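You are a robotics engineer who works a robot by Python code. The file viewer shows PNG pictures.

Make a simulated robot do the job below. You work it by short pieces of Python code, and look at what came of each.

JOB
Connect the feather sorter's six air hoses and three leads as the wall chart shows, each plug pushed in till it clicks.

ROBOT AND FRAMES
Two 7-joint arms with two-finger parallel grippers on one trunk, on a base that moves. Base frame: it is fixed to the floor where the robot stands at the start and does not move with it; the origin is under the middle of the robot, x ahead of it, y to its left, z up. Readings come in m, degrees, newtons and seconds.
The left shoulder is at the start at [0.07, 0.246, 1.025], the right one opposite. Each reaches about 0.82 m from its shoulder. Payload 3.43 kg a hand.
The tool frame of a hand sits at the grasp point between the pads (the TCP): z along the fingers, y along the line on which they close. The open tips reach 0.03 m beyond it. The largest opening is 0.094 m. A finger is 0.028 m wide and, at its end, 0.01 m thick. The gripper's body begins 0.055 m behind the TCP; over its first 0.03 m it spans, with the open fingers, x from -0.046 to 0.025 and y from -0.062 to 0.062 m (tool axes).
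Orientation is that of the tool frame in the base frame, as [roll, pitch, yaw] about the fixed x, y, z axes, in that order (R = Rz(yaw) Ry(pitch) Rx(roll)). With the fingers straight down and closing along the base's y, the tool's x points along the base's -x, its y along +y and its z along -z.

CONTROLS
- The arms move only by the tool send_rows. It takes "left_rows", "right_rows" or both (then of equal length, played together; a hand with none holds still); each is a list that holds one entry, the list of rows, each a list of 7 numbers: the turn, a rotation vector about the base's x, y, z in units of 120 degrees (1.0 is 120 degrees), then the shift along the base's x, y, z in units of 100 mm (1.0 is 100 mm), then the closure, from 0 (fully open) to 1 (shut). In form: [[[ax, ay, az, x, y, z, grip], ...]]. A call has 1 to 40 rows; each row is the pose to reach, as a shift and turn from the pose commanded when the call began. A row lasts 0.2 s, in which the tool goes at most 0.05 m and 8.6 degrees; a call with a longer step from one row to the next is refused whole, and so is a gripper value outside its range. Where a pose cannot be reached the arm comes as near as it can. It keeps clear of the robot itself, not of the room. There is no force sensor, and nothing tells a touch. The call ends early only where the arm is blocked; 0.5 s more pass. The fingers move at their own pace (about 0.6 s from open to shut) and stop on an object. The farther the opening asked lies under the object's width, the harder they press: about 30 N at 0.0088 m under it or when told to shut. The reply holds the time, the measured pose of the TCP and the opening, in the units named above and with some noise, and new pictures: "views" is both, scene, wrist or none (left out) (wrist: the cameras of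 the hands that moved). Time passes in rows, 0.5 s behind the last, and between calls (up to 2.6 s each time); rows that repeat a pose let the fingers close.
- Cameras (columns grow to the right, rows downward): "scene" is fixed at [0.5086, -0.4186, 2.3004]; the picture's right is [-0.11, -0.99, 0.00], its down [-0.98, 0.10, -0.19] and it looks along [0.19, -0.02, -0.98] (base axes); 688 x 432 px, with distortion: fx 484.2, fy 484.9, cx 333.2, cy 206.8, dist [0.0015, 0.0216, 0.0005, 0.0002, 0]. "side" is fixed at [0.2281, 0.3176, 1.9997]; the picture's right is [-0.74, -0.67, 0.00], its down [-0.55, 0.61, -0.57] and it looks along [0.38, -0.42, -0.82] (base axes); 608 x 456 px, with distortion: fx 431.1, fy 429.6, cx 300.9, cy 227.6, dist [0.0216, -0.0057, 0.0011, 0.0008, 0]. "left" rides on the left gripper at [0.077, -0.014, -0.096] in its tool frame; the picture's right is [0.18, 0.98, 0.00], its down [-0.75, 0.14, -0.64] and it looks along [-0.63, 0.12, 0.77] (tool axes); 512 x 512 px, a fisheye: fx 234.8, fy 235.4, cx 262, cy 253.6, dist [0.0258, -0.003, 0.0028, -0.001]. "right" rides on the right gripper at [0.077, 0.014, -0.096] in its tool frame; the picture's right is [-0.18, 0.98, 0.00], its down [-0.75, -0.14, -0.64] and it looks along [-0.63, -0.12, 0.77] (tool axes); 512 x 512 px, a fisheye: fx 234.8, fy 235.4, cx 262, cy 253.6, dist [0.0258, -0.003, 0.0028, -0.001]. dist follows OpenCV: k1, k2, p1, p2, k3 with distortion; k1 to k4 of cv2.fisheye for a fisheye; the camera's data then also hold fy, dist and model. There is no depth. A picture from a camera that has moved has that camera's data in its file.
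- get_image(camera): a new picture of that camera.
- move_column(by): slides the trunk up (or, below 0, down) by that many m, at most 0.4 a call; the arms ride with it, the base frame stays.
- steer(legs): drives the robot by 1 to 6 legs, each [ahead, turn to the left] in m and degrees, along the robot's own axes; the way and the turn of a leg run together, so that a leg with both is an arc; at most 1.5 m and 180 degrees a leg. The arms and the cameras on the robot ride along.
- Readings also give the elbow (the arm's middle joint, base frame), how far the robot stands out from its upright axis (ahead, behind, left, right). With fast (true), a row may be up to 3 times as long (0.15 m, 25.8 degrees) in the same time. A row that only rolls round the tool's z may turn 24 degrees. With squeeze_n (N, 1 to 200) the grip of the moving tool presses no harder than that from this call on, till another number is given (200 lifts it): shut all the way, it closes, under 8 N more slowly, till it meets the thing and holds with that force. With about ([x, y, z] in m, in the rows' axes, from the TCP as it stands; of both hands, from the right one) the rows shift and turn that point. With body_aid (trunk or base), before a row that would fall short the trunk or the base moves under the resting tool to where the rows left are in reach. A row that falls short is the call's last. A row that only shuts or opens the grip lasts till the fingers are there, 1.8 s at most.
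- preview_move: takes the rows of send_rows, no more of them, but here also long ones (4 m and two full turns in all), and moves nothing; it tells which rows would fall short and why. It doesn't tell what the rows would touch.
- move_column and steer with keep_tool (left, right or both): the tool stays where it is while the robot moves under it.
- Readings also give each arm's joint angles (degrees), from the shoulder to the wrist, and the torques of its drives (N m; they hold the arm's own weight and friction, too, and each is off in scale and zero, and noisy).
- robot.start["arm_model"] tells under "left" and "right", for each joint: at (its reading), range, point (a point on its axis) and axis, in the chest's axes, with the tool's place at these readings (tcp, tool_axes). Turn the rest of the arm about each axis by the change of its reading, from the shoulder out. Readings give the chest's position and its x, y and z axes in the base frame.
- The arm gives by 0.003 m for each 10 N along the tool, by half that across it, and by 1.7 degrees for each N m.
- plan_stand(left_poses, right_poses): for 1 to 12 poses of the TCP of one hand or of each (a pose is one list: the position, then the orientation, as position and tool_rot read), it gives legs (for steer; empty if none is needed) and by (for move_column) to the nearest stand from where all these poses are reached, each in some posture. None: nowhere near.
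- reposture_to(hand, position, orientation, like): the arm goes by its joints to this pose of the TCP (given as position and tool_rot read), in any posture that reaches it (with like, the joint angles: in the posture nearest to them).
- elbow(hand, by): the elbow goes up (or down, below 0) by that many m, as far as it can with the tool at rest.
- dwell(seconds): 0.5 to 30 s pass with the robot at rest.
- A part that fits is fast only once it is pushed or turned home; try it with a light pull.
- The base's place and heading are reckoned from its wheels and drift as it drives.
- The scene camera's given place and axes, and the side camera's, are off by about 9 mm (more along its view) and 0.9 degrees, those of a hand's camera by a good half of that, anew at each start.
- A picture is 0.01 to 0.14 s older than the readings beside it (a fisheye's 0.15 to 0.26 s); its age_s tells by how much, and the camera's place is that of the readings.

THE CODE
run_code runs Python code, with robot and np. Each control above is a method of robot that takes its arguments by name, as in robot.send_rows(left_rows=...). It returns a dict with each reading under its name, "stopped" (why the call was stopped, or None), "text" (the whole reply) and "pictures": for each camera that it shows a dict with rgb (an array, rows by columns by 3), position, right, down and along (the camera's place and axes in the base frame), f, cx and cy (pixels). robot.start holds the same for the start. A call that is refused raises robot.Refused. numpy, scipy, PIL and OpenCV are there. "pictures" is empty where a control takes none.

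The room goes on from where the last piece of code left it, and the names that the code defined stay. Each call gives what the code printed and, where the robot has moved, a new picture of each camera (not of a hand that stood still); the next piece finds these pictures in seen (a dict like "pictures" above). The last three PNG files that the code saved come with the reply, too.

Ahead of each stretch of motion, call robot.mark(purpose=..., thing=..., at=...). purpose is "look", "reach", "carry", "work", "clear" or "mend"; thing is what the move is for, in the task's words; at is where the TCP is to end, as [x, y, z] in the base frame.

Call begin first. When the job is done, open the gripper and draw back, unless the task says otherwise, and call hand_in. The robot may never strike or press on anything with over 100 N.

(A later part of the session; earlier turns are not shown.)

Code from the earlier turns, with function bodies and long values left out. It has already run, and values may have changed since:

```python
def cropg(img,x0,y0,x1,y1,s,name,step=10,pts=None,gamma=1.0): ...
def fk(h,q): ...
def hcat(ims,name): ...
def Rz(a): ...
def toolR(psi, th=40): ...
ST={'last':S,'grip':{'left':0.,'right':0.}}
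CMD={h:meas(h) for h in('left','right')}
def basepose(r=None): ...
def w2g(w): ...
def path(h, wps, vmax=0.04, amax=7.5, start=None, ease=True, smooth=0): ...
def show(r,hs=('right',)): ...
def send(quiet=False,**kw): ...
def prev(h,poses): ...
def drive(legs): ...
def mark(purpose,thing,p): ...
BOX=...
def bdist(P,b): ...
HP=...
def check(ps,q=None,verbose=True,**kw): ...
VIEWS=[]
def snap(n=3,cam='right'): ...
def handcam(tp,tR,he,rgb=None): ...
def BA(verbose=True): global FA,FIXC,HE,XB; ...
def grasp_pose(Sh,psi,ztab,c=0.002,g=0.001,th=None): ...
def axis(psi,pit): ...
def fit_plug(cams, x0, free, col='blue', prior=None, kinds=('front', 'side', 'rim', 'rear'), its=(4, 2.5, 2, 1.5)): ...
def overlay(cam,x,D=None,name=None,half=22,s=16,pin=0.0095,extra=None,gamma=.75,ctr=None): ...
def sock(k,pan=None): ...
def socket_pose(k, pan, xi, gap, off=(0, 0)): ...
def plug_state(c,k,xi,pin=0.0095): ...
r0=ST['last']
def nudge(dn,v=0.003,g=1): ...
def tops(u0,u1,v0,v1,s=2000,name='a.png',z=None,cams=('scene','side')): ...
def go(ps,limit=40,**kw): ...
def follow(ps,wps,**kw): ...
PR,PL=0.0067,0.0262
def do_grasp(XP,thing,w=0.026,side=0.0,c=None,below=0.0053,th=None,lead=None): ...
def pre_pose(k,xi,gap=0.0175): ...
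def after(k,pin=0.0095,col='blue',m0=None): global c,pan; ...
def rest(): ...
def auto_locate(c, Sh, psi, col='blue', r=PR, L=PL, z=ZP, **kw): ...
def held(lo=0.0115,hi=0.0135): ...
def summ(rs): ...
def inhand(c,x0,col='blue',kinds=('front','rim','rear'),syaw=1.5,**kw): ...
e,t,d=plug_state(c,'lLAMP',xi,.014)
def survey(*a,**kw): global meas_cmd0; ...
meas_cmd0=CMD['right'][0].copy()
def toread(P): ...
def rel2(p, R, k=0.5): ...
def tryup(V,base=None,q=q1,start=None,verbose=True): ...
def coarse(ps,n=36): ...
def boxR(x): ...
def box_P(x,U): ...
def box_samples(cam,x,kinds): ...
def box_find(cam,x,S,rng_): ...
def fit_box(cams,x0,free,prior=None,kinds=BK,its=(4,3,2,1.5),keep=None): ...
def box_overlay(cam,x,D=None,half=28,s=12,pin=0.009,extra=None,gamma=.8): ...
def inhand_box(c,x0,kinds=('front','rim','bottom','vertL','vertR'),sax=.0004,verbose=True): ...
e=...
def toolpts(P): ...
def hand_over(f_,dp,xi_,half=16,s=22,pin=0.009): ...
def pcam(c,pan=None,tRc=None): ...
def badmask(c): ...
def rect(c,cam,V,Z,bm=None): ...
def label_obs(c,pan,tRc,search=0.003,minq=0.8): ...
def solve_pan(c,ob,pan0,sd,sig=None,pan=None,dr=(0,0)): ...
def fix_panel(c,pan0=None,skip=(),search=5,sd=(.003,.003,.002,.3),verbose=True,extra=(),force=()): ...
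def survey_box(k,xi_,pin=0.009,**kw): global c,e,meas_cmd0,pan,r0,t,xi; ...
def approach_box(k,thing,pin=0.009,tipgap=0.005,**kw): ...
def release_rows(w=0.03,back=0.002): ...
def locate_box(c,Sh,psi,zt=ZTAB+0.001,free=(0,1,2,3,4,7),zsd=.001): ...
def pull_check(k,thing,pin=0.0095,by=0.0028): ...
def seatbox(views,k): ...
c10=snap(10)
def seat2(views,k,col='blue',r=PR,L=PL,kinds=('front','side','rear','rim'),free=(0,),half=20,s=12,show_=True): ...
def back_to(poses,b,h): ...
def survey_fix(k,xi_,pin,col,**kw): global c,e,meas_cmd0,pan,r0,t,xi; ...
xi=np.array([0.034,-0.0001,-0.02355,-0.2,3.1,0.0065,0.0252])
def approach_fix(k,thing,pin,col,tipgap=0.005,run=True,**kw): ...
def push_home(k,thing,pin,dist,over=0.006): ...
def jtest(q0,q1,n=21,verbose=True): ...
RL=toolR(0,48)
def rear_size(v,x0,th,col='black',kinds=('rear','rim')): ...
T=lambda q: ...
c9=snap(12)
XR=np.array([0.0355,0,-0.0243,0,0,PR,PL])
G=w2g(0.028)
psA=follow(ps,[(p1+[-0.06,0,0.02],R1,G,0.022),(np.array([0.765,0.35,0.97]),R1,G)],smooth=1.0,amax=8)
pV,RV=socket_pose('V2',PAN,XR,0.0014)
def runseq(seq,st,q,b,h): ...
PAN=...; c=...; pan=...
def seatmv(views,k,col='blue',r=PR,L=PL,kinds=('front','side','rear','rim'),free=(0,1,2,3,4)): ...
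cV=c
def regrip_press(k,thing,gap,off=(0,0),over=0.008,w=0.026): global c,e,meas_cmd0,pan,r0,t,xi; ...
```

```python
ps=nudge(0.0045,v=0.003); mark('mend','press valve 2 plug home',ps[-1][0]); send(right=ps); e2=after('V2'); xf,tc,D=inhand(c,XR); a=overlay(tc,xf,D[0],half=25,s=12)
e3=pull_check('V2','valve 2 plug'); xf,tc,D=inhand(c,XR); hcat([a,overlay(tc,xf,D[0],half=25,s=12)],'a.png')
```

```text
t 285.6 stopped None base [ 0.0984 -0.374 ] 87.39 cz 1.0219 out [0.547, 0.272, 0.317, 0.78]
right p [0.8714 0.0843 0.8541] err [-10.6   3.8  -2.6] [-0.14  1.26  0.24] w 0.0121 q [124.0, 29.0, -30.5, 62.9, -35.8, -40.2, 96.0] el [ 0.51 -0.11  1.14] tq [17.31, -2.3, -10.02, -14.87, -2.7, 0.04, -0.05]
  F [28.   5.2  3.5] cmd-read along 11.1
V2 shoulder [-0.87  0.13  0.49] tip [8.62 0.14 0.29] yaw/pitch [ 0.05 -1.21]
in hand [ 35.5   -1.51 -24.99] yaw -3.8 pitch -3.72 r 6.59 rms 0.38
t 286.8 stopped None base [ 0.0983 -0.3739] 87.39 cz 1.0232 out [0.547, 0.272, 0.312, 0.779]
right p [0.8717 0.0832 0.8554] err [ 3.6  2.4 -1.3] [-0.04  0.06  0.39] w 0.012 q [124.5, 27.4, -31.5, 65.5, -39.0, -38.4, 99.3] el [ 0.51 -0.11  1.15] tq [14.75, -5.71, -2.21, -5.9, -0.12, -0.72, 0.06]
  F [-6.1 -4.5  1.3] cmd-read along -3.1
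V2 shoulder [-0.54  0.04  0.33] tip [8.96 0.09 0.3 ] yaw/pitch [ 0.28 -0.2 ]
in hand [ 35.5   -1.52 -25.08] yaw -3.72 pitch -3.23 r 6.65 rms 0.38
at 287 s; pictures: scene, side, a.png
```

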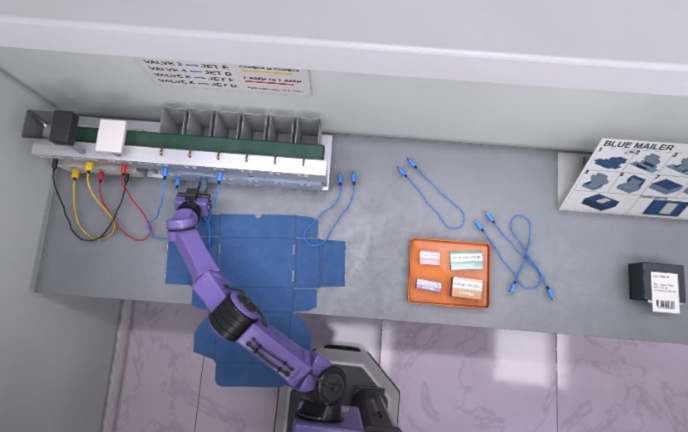

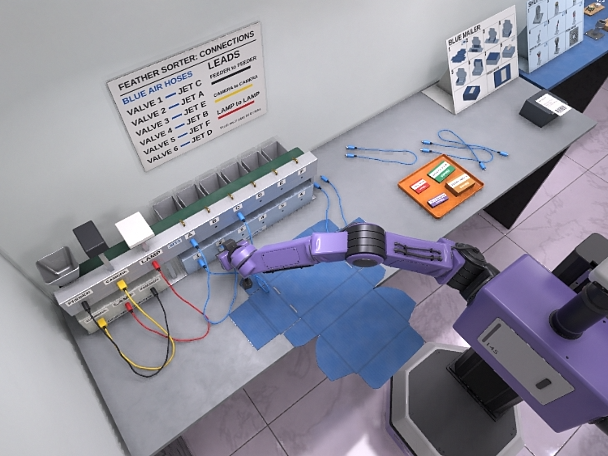

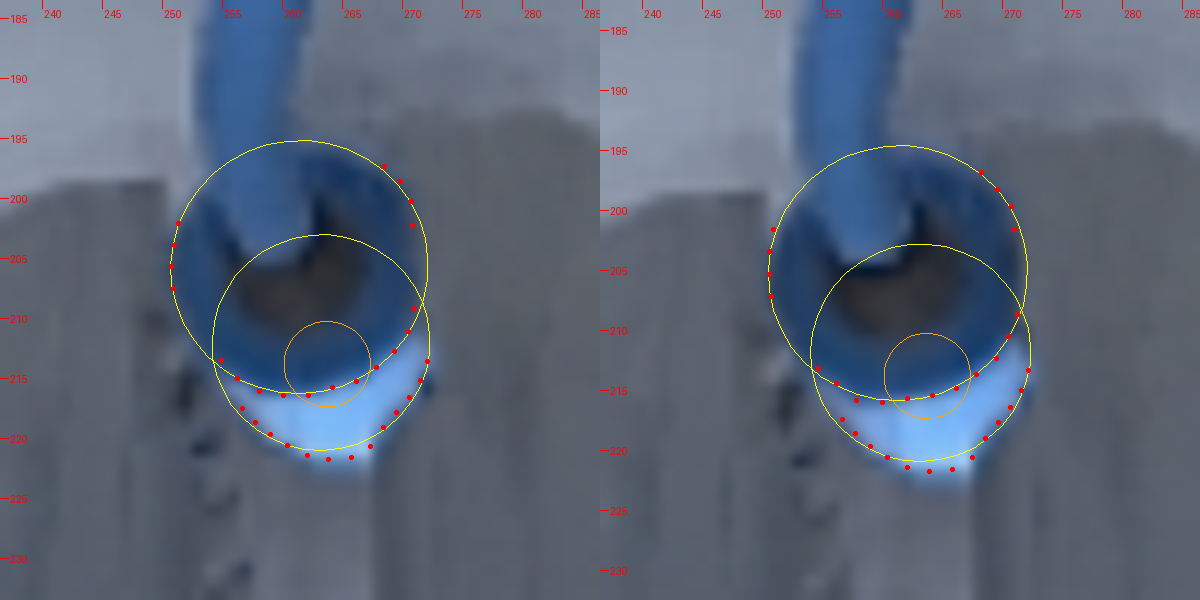

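```python
PAN=pan.copy(); G=w2g(0.028)
pC,RC=socket_pose('C',PAN,XR,0.0015)
ps=release_rows(w=0.028); p1,R1=ps[-1][:2]
ps=follow(ps,[(p1+[-0.055,0,0.045],R1,G,0.022),(np.array([0.80,0.06,0.995]),RC,G),(pC+[-0.055,0,0.045],RC,G),(pC+[-0.03,0,0.032],RC,G,0.02)],smooth=1.0)
full=follow(ps,[(pC,RC,G)]); rs=check(full)
if prev('right',full):
    mark('clear','valve 2 plug',p1+[-0.055,0,0.045]); go(ps[:3],quiet=True)
    mark('mend','jet C plug, not fully home',pC); go(ps[3:],quiet=True); rest(); show(ST['last'])
    c=snap(8); pan,dr,ob=fix_panel(c,PAN); cC=c
    xC=seatmv([cC,VIEWS[28],VIEWS[30],VIEWS[47],c9],'C'); seatmv([cC,VIEWS[28],VIEWS[30]],'C')
    seatmv([cC,VIEWS[44],VIEWS[47],c10],'A'); seatmv([cC],'V2',free=(0,))
    ims=[]
    for k in('C','A','V2'): ims+=seat2([c],k,kinds=('front',),half=20,s=14)
    hcat(ims,'a.png')
```

```text
sim ok True end q [151.  23. -43.  84. -43. -39.  92.] el [ 0.49 -0.18  1.24] clear 0.042 ('hand', 'sorter')
preview 15 every row is in reach
t 291.0 stopped None base [ 0.0984 -0.374 ] 87.39 cz 1.0227 out [0.469, 0.272, 0.313, 0.751]
right p [0.8395 0.0055 1.0018] err [ 1.1  2.  -0.1] [ 0.06 -0.1  -0.22] w 0.028 q [155.4, 17.8, -41.8, 88.1, -40.6, -42.9, 92.5] el [ 0.46 -0.19  1.26] tq [11.79, -8.91, -0.61, -8.17, -0.38, 0.1, 0.0]
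pan [ 0.91    0.1628  0.8306 -1.6821] dr [ 0.03 -0.01] 20 rms 0.04 ['tV1', 'tA', 'tV2', 'tB', 'tV3', 'tV4', 'tD', 'tV5', 'tE', 'tV6', 'tF', 'tuLAMP2', 'B', 'V3', 'V4', 'D', 'V5', 'E', 'V6', 'F']
C shoulder [-2.11  0.36  0.29] yaw/pitch [-3.7  2.9] size [ 6.7 26.2] centre [-15.16   1.22  -0.37] rms 0.35
C shoulder [-2.51  0.52  0.46] yaw/pitch [-3.4  3.2] size [ 6.7 26.2] centre [-15.57   1.31  -0.28] rms 0.29
A shoulder [-0.19 -0.17  0.33] yaw/pitch [-0.4  1.6] size [ 6.7 26.2] centre [-13.28  -0.08  -0.02] rms 0.34
V2 shoulder [0.64 0.   0.  ] yaw/pitch [0. 0.] size [ 6.7 26.2] centre [-12.46   0.     0.  ] rms 0.23
C ('front',) [-0.63  0.    0.  ] [0. 0.] [ 6.7 26.2] rms 0.31
A ('front',) [0.02 0.   0.  ] [0. 0.] [ 6.7 26.2] rms 0.21
V2 ('front',) [0.46 0.   0.  ] [0. 0.] [ 6.7 26.2] rms 0.16
at 291 s; pictures: scene, right, side, a.png
```

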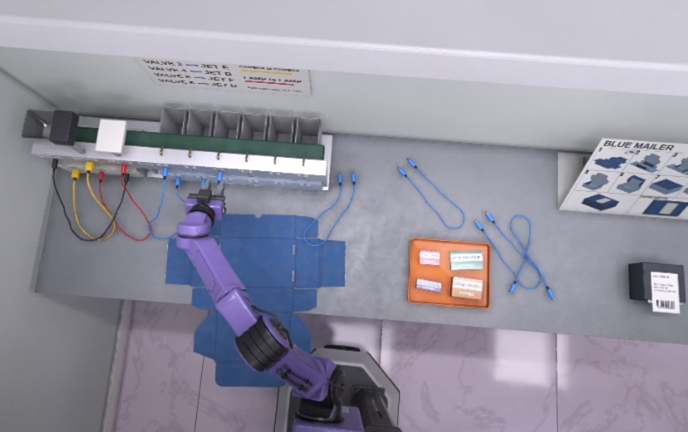

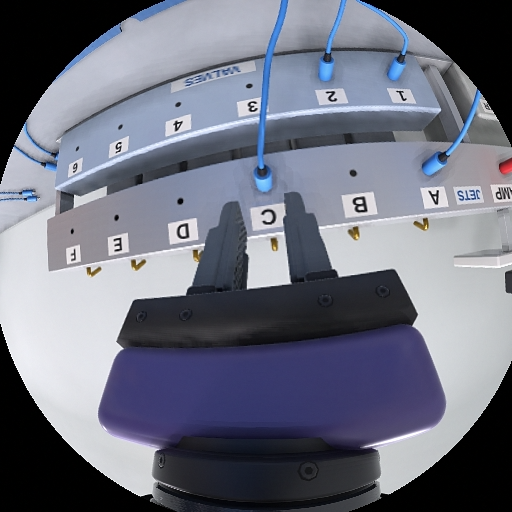

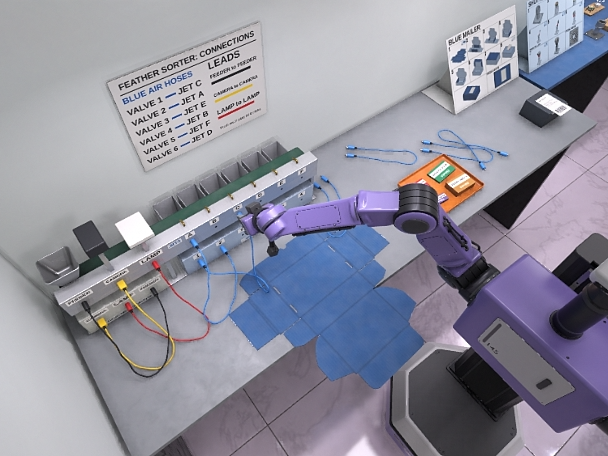

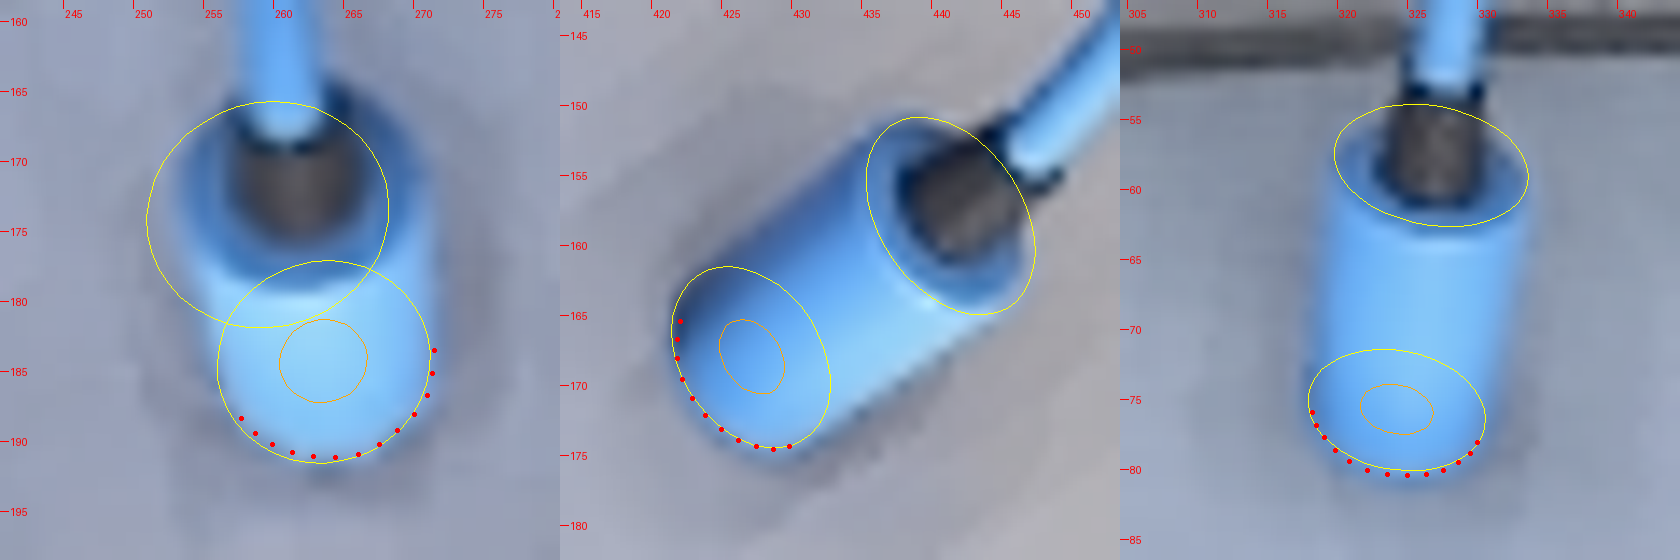

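```python
regrip_press('C','jet C plug',0.0016,(0.0002,-0.0003),over=0.0095)
```

```text
t 292.6 stopped None base [ 0.0983 -0.3739] 87.39 cz 1.0227 out [0.468, 0.272, 0.313, 0.779]
right p [0.8662 0.0042 0.9688] err [-0.9  2.1 -0.9] [ 0.09 -0.21  0.06] w 0.0127 q [150.4, 22.4, -42.6, 83.9, -42.3, -38.6, 91.6] el [ 0.48 -0.18  1.24] tq [11.96, -8.73, -1.08, -7.6, -0.29, 0.0, -0.01]
C shoulder [-2.13  0.59 -0.02] tip [ 7.36  0.63 -0.  ] yaw/pitch [0.26 0.13]
in hand [ 35.5   -1.39 -24.72] yaw -3.51 pitch 1.18 r 6.65 rms 0.29
t 293.9 stopped None base [ 0.0984 -0.374 ] 87.49 cz 1.0214 out [0.469, 0.272, 0.317, 0.781]
right p [0.8688 0.0044 0.9708] err [-9.4  2.6  1.1] [-0.09  0.79 -0.17] w 0.0126 q [150.7, 24.3, -41.9, 82.0, -41.0, -40.3, 89.8] el [ 0.49 -0.18  1.23] tq [12.34, -8.5, -4.84, -13.99, -1.94, 0.68, -0.03]
  F [21.   4.9  2.1] cmd-read along 8.5
C shoulder [-0.56  0.22  0.63] tip [8.94 0.24 0.49] yaw/pitch [ 0.09 -0.88]
advanced 1.57
in hand [ 35.5   -1.21 -25.17] yaw -2.84 pitch -0.13 r 6.63 rms 0.37
at 294 s; pictures: scene, right, side, a.png
```

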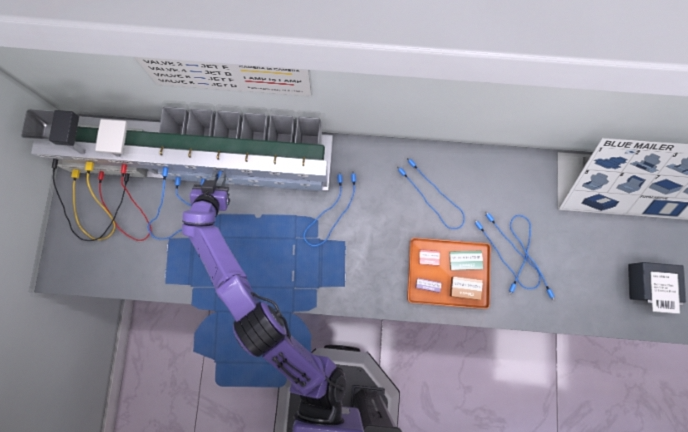

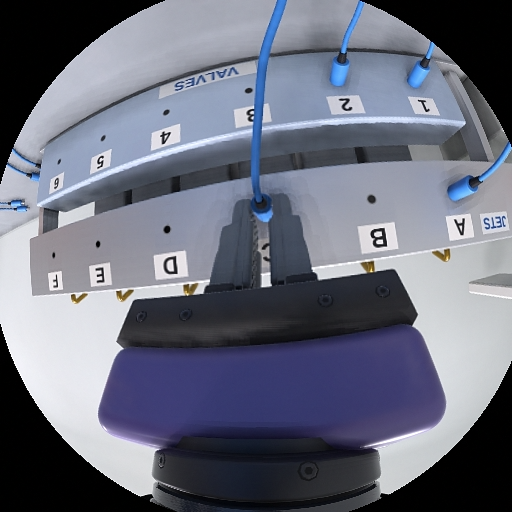

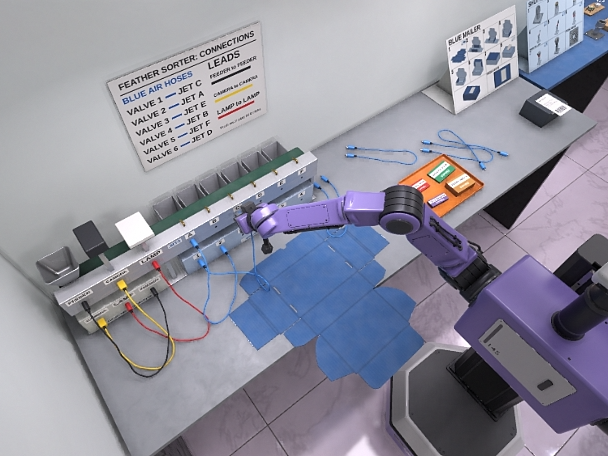

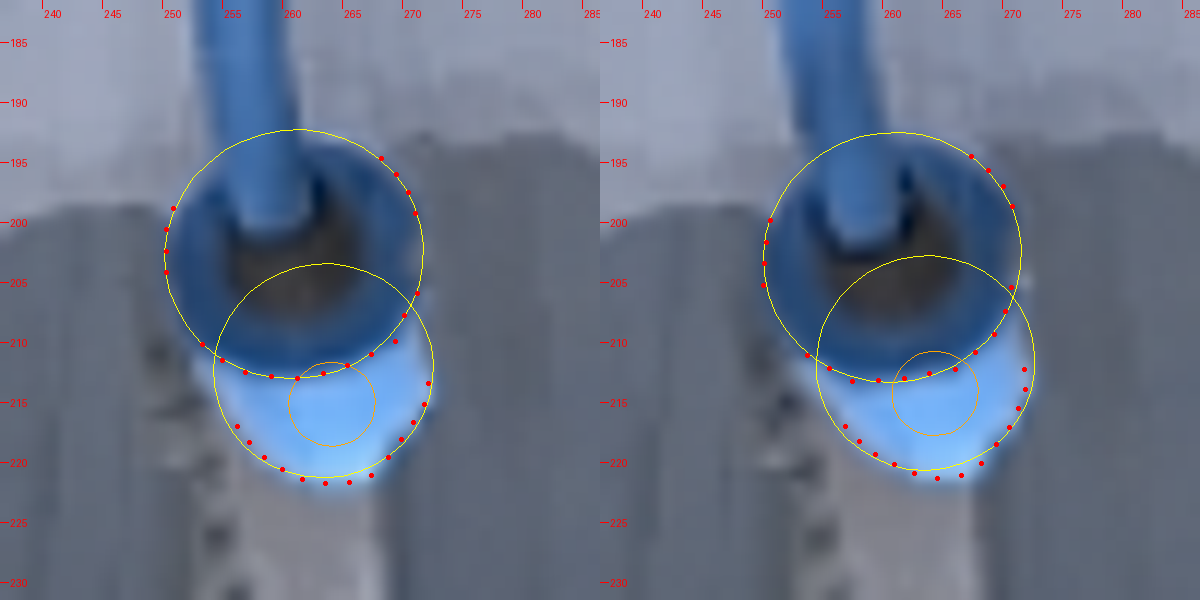

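```python
ps=nudge(0.0035,v=0.003); mark('mend','press jet C plug home',ps[-1][0]); send(right=ps); e2=after('C'); xf,tc,D=inhand(c,XR); a=overlay(tc,xf,D[0],half=25,s=12)
e3=pull_check('C','jet C plug'); xf,tc,D=inhand(c,XR); hcat([a,overlay(tc,xf,D[0],half=25,s=12)],'a.png')
tops(0.68,1.1,-0.62,-0.18,1800,'b.png')
```

```text
t 295.2 stopped None base [ 0.0984 -0.374 ] 87.39 cz 1.0221 out [0.47, 0.272, 0.318, 0.782]
right p [0.8698 0.003  0.9707] err [-11.9   1.3   1. ] [-0.15  1.19 -0.14] w 0.0127 q [150.8, 24.9, -41.6, 81.2, -40.5, -40.9, 89.1] el [ 0.5  -0.19  1.23] tq [12.63, -8.64, -6.79, -16.16, -2.65, 0.89, -0.07]
  F [30.8  7.2  2.6] cmd-read along 11.0
C shoulder [-0.47  0.2   0.66] tip [9.03 0.22 0.46] yaw/pitch [ 0.09 -1.18]
in hand [ 35.5   -1.22 -25.12] yaw -2.82 pitch 0.08 r 6.62 rms 0.38
t 296.4 stopped None base [ 0.0983 -0.3739] 87.39 cz 1.0213 out [0.467, 0.272, 0.313, 0.782]
right p [0.8698 0.0028 0.9699] err [2.  0.6 0.2] [ 0.21 -0.51  0.2 ] w 0.0122 q [150.7, 22.8, -42.4, 83.8, -43.9, -38.5, 92.5] el [ 0.49 -0.18  1.24] tq [9.97, -7.36, 0.1, -4.67, 0.29, -0.27, 0.05]
  F [-5.  -1.2 -4.3] cmd-read along -2.8
C shoulder [0.62 0.09 0.93] tip [10.12  0.14  0.98] yaw/pitch [0.29 0.32]
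in hand [ 35.5   -0.76 -25.6 ] yaw -1.64 pitch 0.27 r 6.69 rms 0.25
at 296 s; pictures: scene, side, a.png, b.png
```

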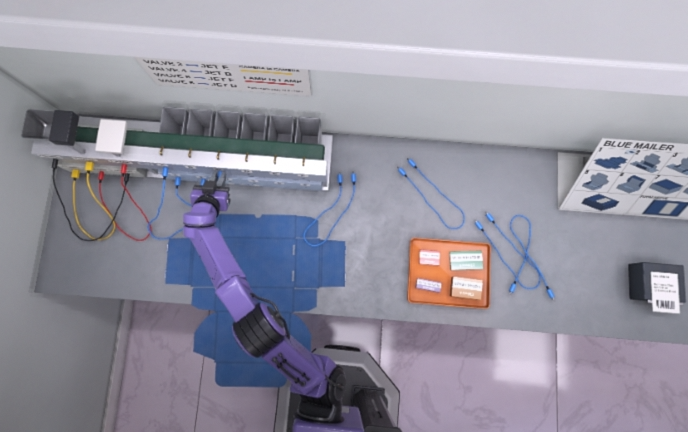

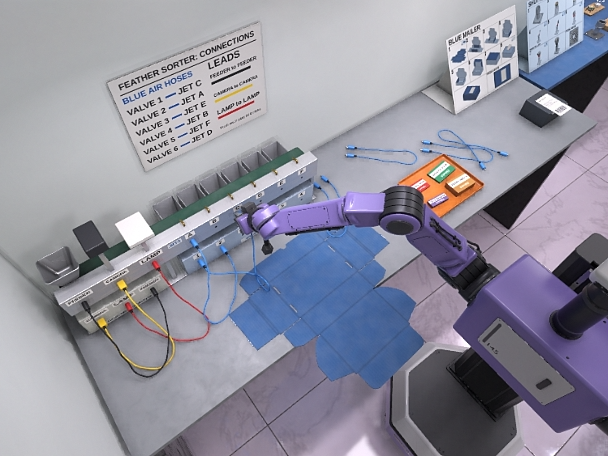

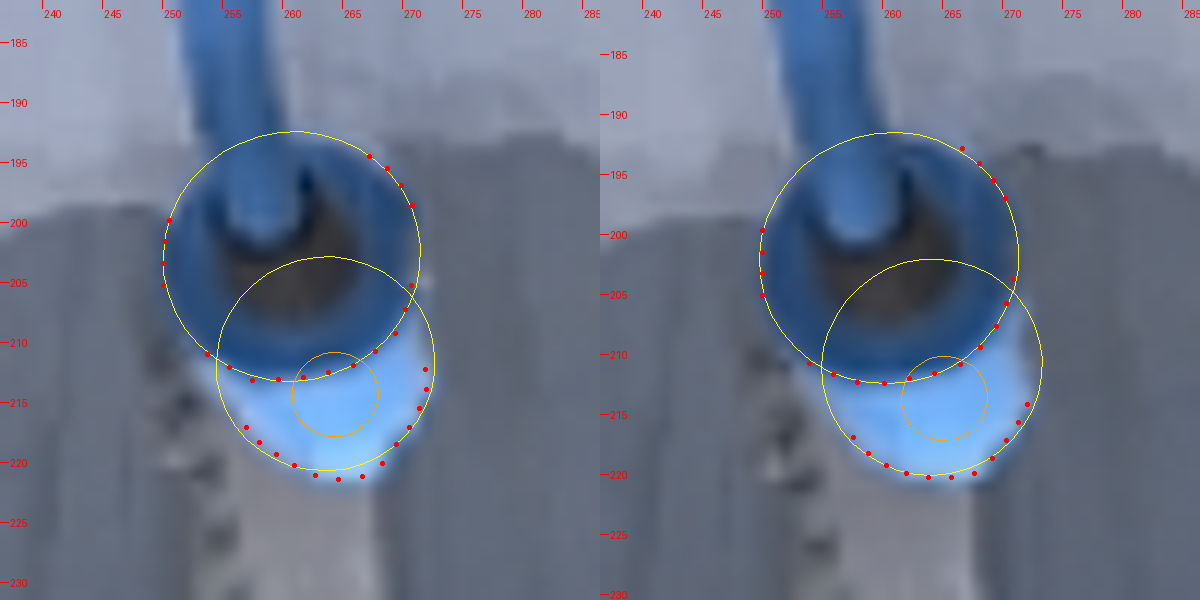

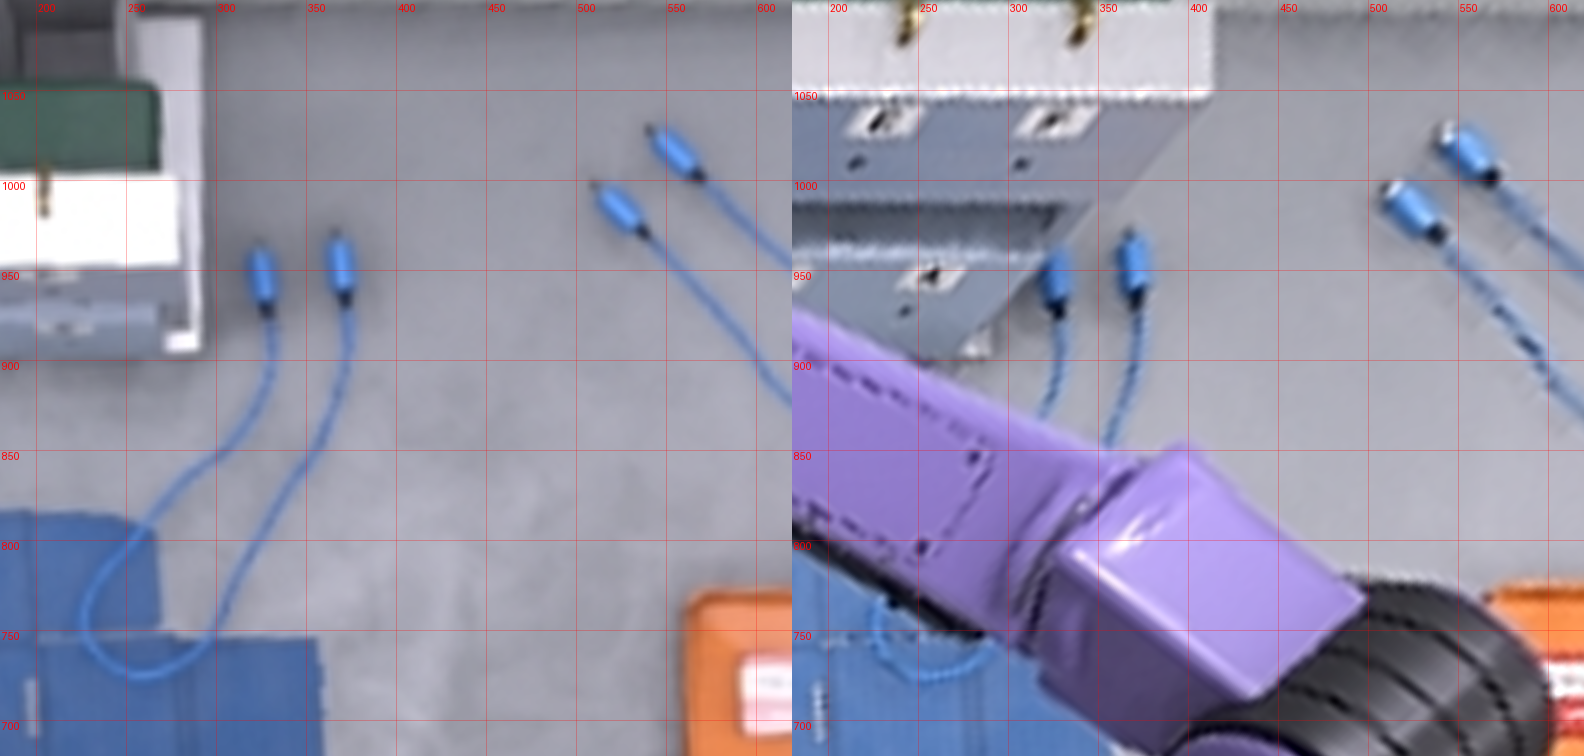

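```python
PAN=pan.copy(); CC_=0.0038; G=w2g(0.028)
H2S=np.r_[toread([0.9655,-0.3685]),0.7872]; pg,Rg=grasp_pose(H2S,5,0.7817,c=CC_); print(H2S,pg)
pB,RB_=socket_pose('B',PAN,XR,0.0)
ps=release_rows(w=0.028); p1,R1=ps[-1][:2]
psA=follow(ps,[(p1+[-0.06,0,0.04],R1,G,0.022),(np.array([0.80,-0.10,1.015]),R1,G),(np.array([0.82,-0.385,0.98]),Rg,G),(pg+[-0.02,-0.002,0.075],Rg,G),(pg+[0,0,0.05],Rg,G,0.025)],smooth=1.2)
rs=check(psA); summ(rs); b0,h0=basepose()
seq={'down':[(pg,Rg,G)],
 'lift':[(pg+[-0.01,0,0.04],Rg,1),(np.array([0.82,-0.39,1.05]),toolR(10,48),1),(np.array([0.75,-0.32,1.33]),toolR(35,60),1),(np.array([0.64,-0.16,1.42]),toolR(60,65),1)],
 'B':[(np.array([0.635,-0.17,1.285]),toolR(55,58),1),(np.array([0.675,0.02,1.09]),toolR(25,48),1),(pB+[-0.09,0,0.02],RB_,1),(pB,RB_,1)]}
allp=runseq(seq,psA[-1][:2],rs[-1][0],b0,h0)
prev('right',coarse(psA,14)+allp[0][-1:]+coarse(allp[1],13)+coarse(allp[2],11))
```

```text
[ 0.9601 -0.3861  0.7872] [ 0.9248 -0.3891  0.8132]
sim ok True end q [ 167.   42.  -99.  101.  123.  -30. -105.] el [ 0.56 -0.28  1.21] clear 0.038 ('hand', 'sorter')
    min [ 152.    0. -103.   84.  -45.  -42. -105.] max [167.  42. -43. 126. 123.  -7.  94.]
down sim ok True end q [ 164.   49.  -97.   99.  135.  -33. -114.] el [ 0.59 -0.28  1.18] clear 0.023 ('hand', 'bench')
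    min [ 164.   45.  -98.   99.  129.  -33. -114.] max [ 166.   49.  -97.  100.  135.  -31. -110.]
lift sim ok True end q [ 167.  -18. -105.   79.  104. -108.  -20.] el [ 0.29 -0.26  1.3 ] clear 0.039 ('hand', 'sorter')
    min [ 163.  -18. -117.   79.   78. -108. -112.] max [167.  45. -98. 116. 132. -32. -20.]
B sim ok True end q [  78.   12. -120.   64.  122.  -80.   44.] el [ 0.44 -0.04  0.98] clear 0.057 ('hand', 'sorter')
    min [  76.  -20. -131.   64.  103. -121.  -29.] max [ 165.   12. -106.  120.  136.  -80.   44.]
preview 39 every row is in reach
at 296 s; pictures: scene, side
```

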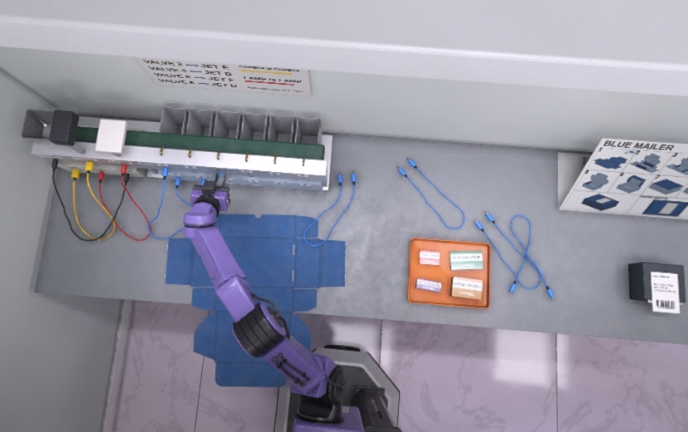

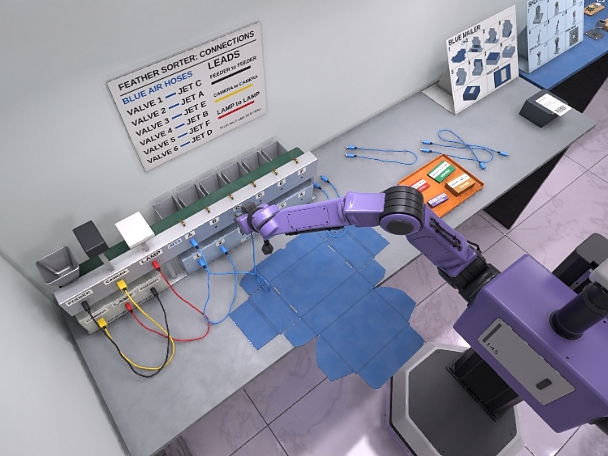

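```python
def totrue(P):
    P=np.atleast_2d(P).copy(); P[:,:2]=((P-[PAN[0],PAN[1],0])@Rz(PAN[3]+0.28))[:,:2]+[0.9024,0.1782]; return P
def clear(q,base=None,hd=None,cz=None,h='right'):
    if base is None: base,hd=basepose()
    o_=np.r_[base,cz or ST['last']['chest position'][2]]; Rb=Rz(hd); p,R,pts,_=fk(h,np.radians(q))
    pts=totrue(pts@Rb.T+o_); p=totrue(Rb@p+o_)[0]; R=Rb@R; t=np.linspace(0,1,5)[:,None]
    parts={'upper':(pts[1]*(1-t)+pts[3]*t,.06),'fore':(pts[3]*(1-t)+pts[5]*t,.055),'wrist':(pts[5][None],.075),'hand':(p+HP@R.T,0)}
    return min((float(bdist(P,b).min()-rad),a,k) for a,(P,rad) in parts.items() for k,b in BOX.items())
rs=check(psA+allp[0])
if prev('right',psA):
    mark('clear','jet C plug',p1+[-0.06,0,0.04]); go(psA[:3],quiet=True)
    mark('reach','blue hose for valve 4 to jet B, first plug',pg); go(psA[3:],quiet=True); rest(); show(ST['last']); cc=snap(6)
    cropg(cc['rgb'],60,0,460,280,3,'b.png',20); XP=auto_locate(cc,H2S,6,z=0.7872)
```

```text
sim ok True end q [ 164.   49.  -97.   99.  135.  -33. -114.] el [ 0.59 -0.28  1.18] clear 0.021 ('hand', 'sorter')
preview 22 every row is in reach
t 302.6 stopped None base [ 0.0984 -0.374 ] 87.39 cz 1.0216 out [0.417, 0.272, 0.313, 0.858]
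right p [ 0.9241 -0.388   0.8615] err [-0.7  1.1 -1.7] [0.   0.   0.19] w 0.0283 q [151.9, 42.3, -95.7, 101.4, 128.2, -39.4, -94.8] el [ 0.57 -0.24  1.19] tq [1.69, -12.14, -4.68, -5.92, 0.39, 0.08, 0.0]
plug [ 0.9582 -0.3851  0.7857  6.4039  0.789   0.0067  0.0262] rms 0.16 | free size [6.7817 2.852  0.0068 0.0247]
at 303 s; pictures: scene, right, side, b.png, a.png
```

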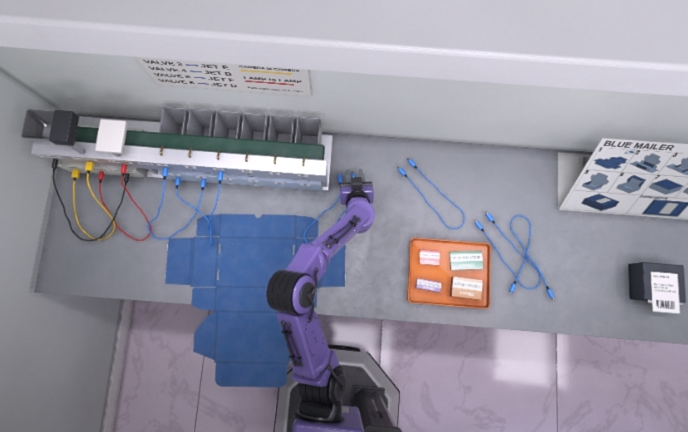

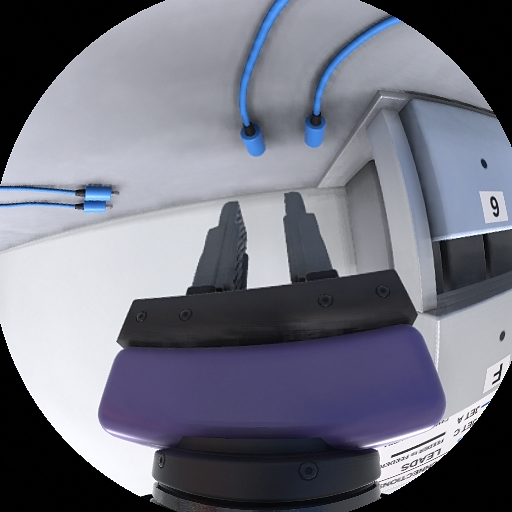

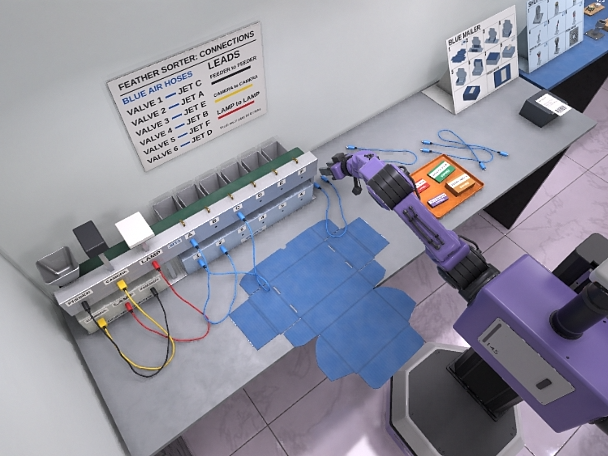

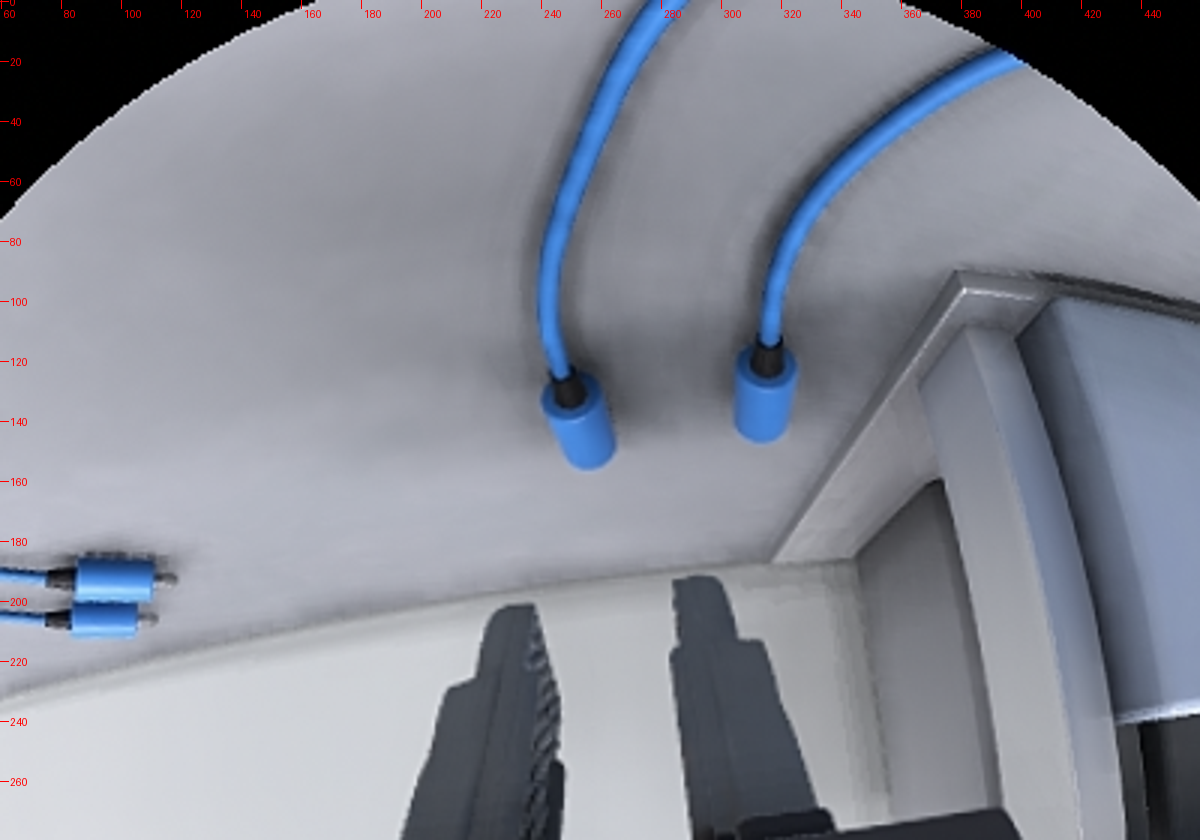

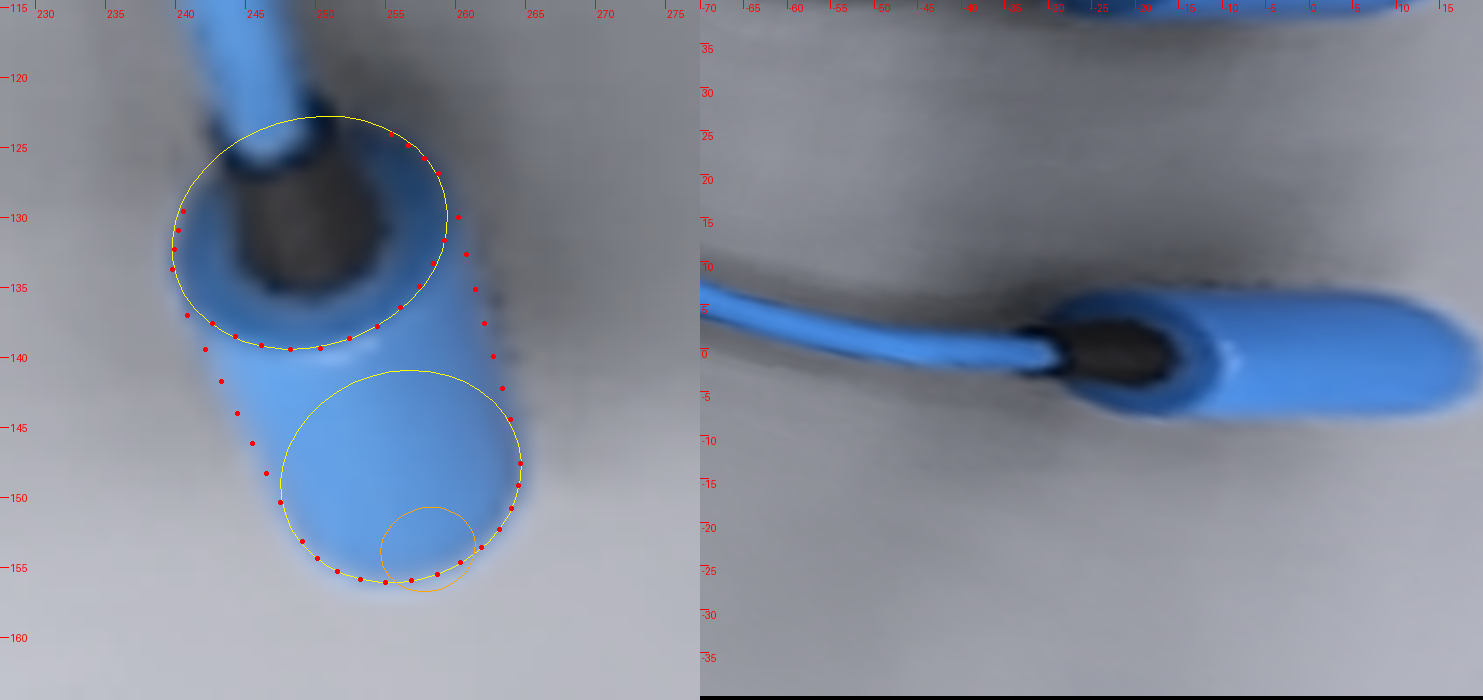

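```python
XP=auto_locate(cc,H2S,6,z=0.7863,zsd=2e-4)
X0,c=do_grasp(XP,'blue hose for valve 4 to jet B, first plug',w=0.026)
print(held()); c2=snap(8)
def axial_by_size(v,X0,col='blue'):
    out=[]
    for kinds in(('rear','rim'),):
        tc=handcam(np.zeros(3),RL,HE,v['rgb']); x,rms,D=fit_plug([tc],X0,[1,2,5],col,kinds=kinds,its=(2.5,2,1.5)); out.append(x[5])
    print('rear r',np.round(np.array(out)*1e3,2))
XI,tc,D=inhand(c2,X0); axial_by_size(c2,XI)
print('ref: V2 (true 36.3), C (true 36.0)'); 
for v in VIEWS[-14:]:
    if 0.0115<v['w']<0.0135 and 'pan' in v: axial_by_size(v,np.array([0.036,0,-0.0248,0,0,PR,PL]))
overlay(tc,XI,D[0],'a.png',half=25,s=14)
```

```text
plug [ 0.9573 -0.3851  0.7861  6.3726  0.6046  0.0067  0.0262] rms 0.17 | free size [6.7806 2.8544 0.0067 0.0246]
sim ok True end q [ 151.   50.  -93.   99.  137.  -42. -103.] el [ 0.59 -0.25  1.17] clear 0.022 ('hand', 'sorter')
t 304.3 stopped None base [ 0.0983 -0.3739] 87.39 cz 1.0216 out [0.417, 0.272, 0.313, 0.856]
right p [ 0.9228 -0.3886  0.8125] err [ 0.1  1.6 -0.5] [0.13 0.01 0.16] w 0.0124 q [150.1, 48.9, -91.8, 99.8, 138.1, -41.4, -103.9] el [ 0.59 -0.25  1.17] tq [1.94, -11.97, -4.67, -5.12, 0.41, -0.04, 0.01]
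expected in hand [ 34.7  -0.4 -26.4]
True
in hand [ 34.66  -0.6  -25.77] yaw -1.08 pitch -0.82 r 6.68 rms 0.28
rear r [6.7]
ref: V2 (true 36.3), C (true 36.0)
rear r [7.43]
rear r [6.62]
rear r [6.65]
rear r [6.69]
rear r [6.72]
rear r [6.67]
rear r [6.66]
rear r [6.65]
rear r [6.73]
at 304 s; pictures: scene, right, side, a.png
```

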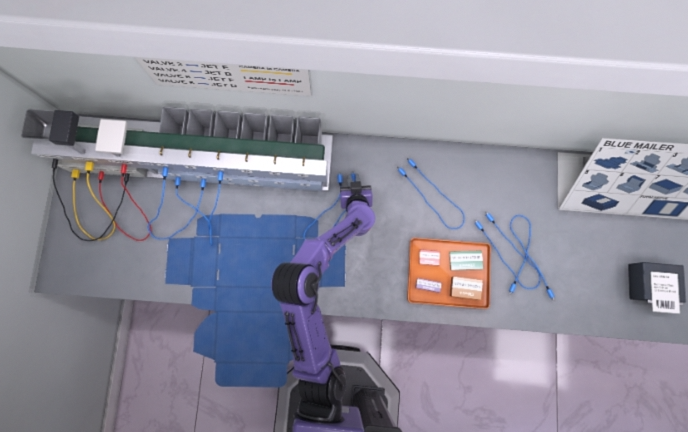

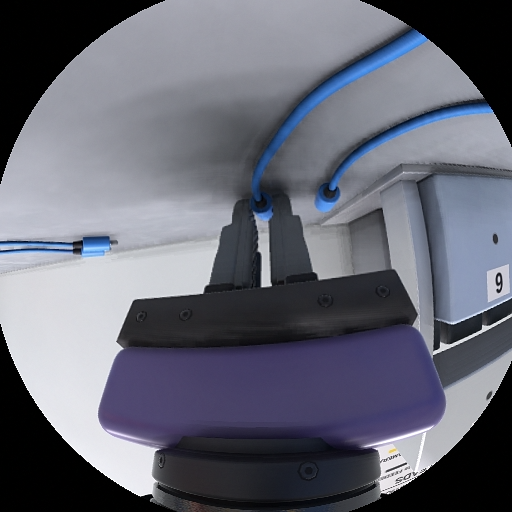

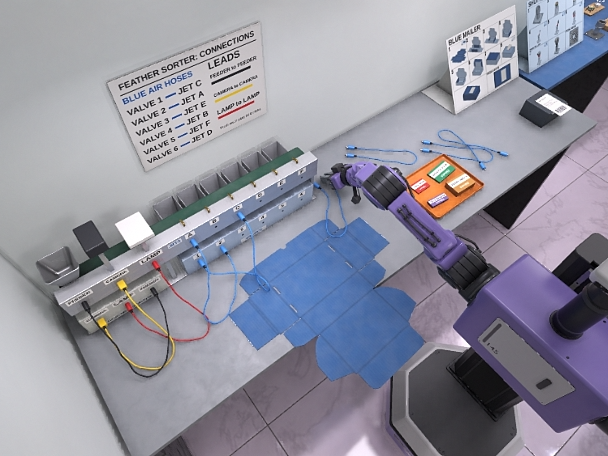

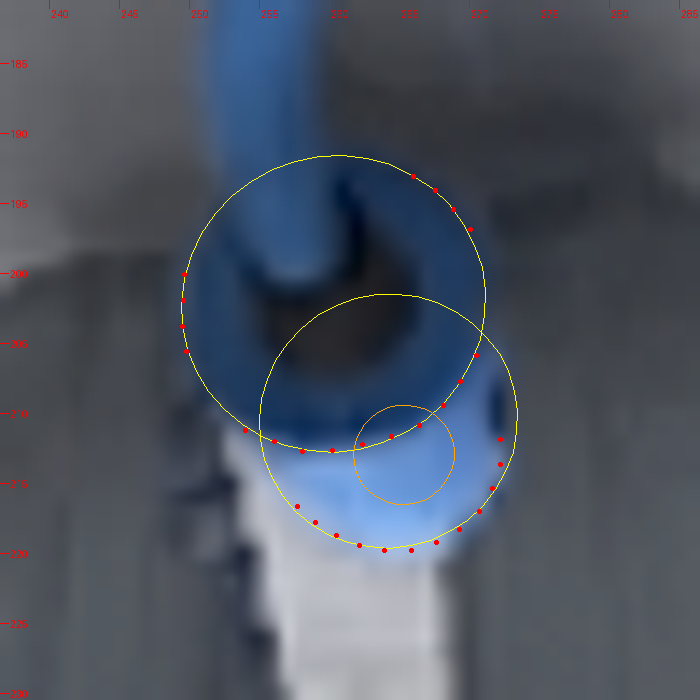

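```python
X0[0]=0.0345; XI,tc,D=inhand(c2,X0); XI[3]=-0.5
def trail_to(k,vias,thing,gap=0.016,run=True,lift=(-0.01,0,0.04),app=(-0.05,0,0.012)):
    pt,Rt_=pre_pose(k,XI,gap); p0,R0=CMD['right']
    wps=([(p0+lift,R0,1,0.025)] if lift is not None else [])+[(np.array(P,float),toolR(a,th),1) for P,a,th in vias]+[(pt+app,Rt_,1),(pt,Rt_,1,0.016)]
    ps=path('right',wps,smooth=1.3,amax=7.5); full=follow(ps,[(pt+[gap+0.008,0,0],Rt_,1)]); rs=check(full); summ(rs); print(len(ps),'elbow min z',min(x_[2][2] for x_ in rs).round(2))
    if prev('right',coarse(full,40)) and run:
        mark('carry',thing,pre_pose(k,XI,0)[0]); r=go(ps,quiet=True)
        if r['stopped']: return False
        rest(); show(ST['last']); return True
ok=trail_to('B',[([0.82,-0.39,1.05],10,48),([0.69,-0.34,1.27],35,55),([0.62,-0.15,1.29],55,55),([0.615,0.05,1.25],48,52),([0.70,0.07,1.06],15,48)],'blue hose, first plug to jet B',gap=0.018)
if ok: survey('B',X0)
```

```text
in hand [ 34.5   -0.58 -25.73] yaw -1.08 pitch -0.83 r 6.68 rms 0.28
sim ok True end q [  76.   14. -123.   63.  126.  -81.   45.] el [ 0.46 -0.05  0.97] clear 0.024 ('hand', 'sorter')
    min [  74.  -20. -134.   63.   85. -128. -101.] max [162.  48. -94. 117. 141. -42.  45.]
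37 elbow min z 0.96
preview 38 every row is in reach
t 313.8 stopped None base [ 0.0983 -0.3739] 87.39 cz 1.0247 out [0.556, 0.272, 0.314, 0.762]
right p [0.8538 0.0851 0.9691] err [-0.4  1.4 -1. ] [-0.12  0.03  0.3 ] w 0.0118 q [76.3, 7.7, -120.7, 68.6, 122.3, -80.2, 43.6] el [ 0.42 -0.05  0.97] tq [17.47, 2.12, -7.25, 3.93, -0.19, 0.55, -0.03]
pan [ 0.9096  0.1622  0.8297 -1.6014] dr [ 0.02 -0.02] 21 rms 0.05 ['tV1', 'tA', 'tV3', 'tC', 'tV4', 'tD', 'tV5', 'tE', 'tlFEEDER0', 'tlFEEDER1', 'tlFEEDER2', 'tuLAMP0', 'tuLAMP1', 'tuLAMP2', 'V3', 'V4', 'D', 'V5', 'E', 'V6', 'F']
in hand [ 34.5   -0.79 -25.69] yaw -1.64 pitch -0.33 r 6.71 rms 0.25
B shoulder [-18.74   1.07  -0.81] tip [-9.25  0.93 -0.73] yaw/pitch [-0.79  0.49]
at 314 s; pictures: scene, right, side, a.png
```

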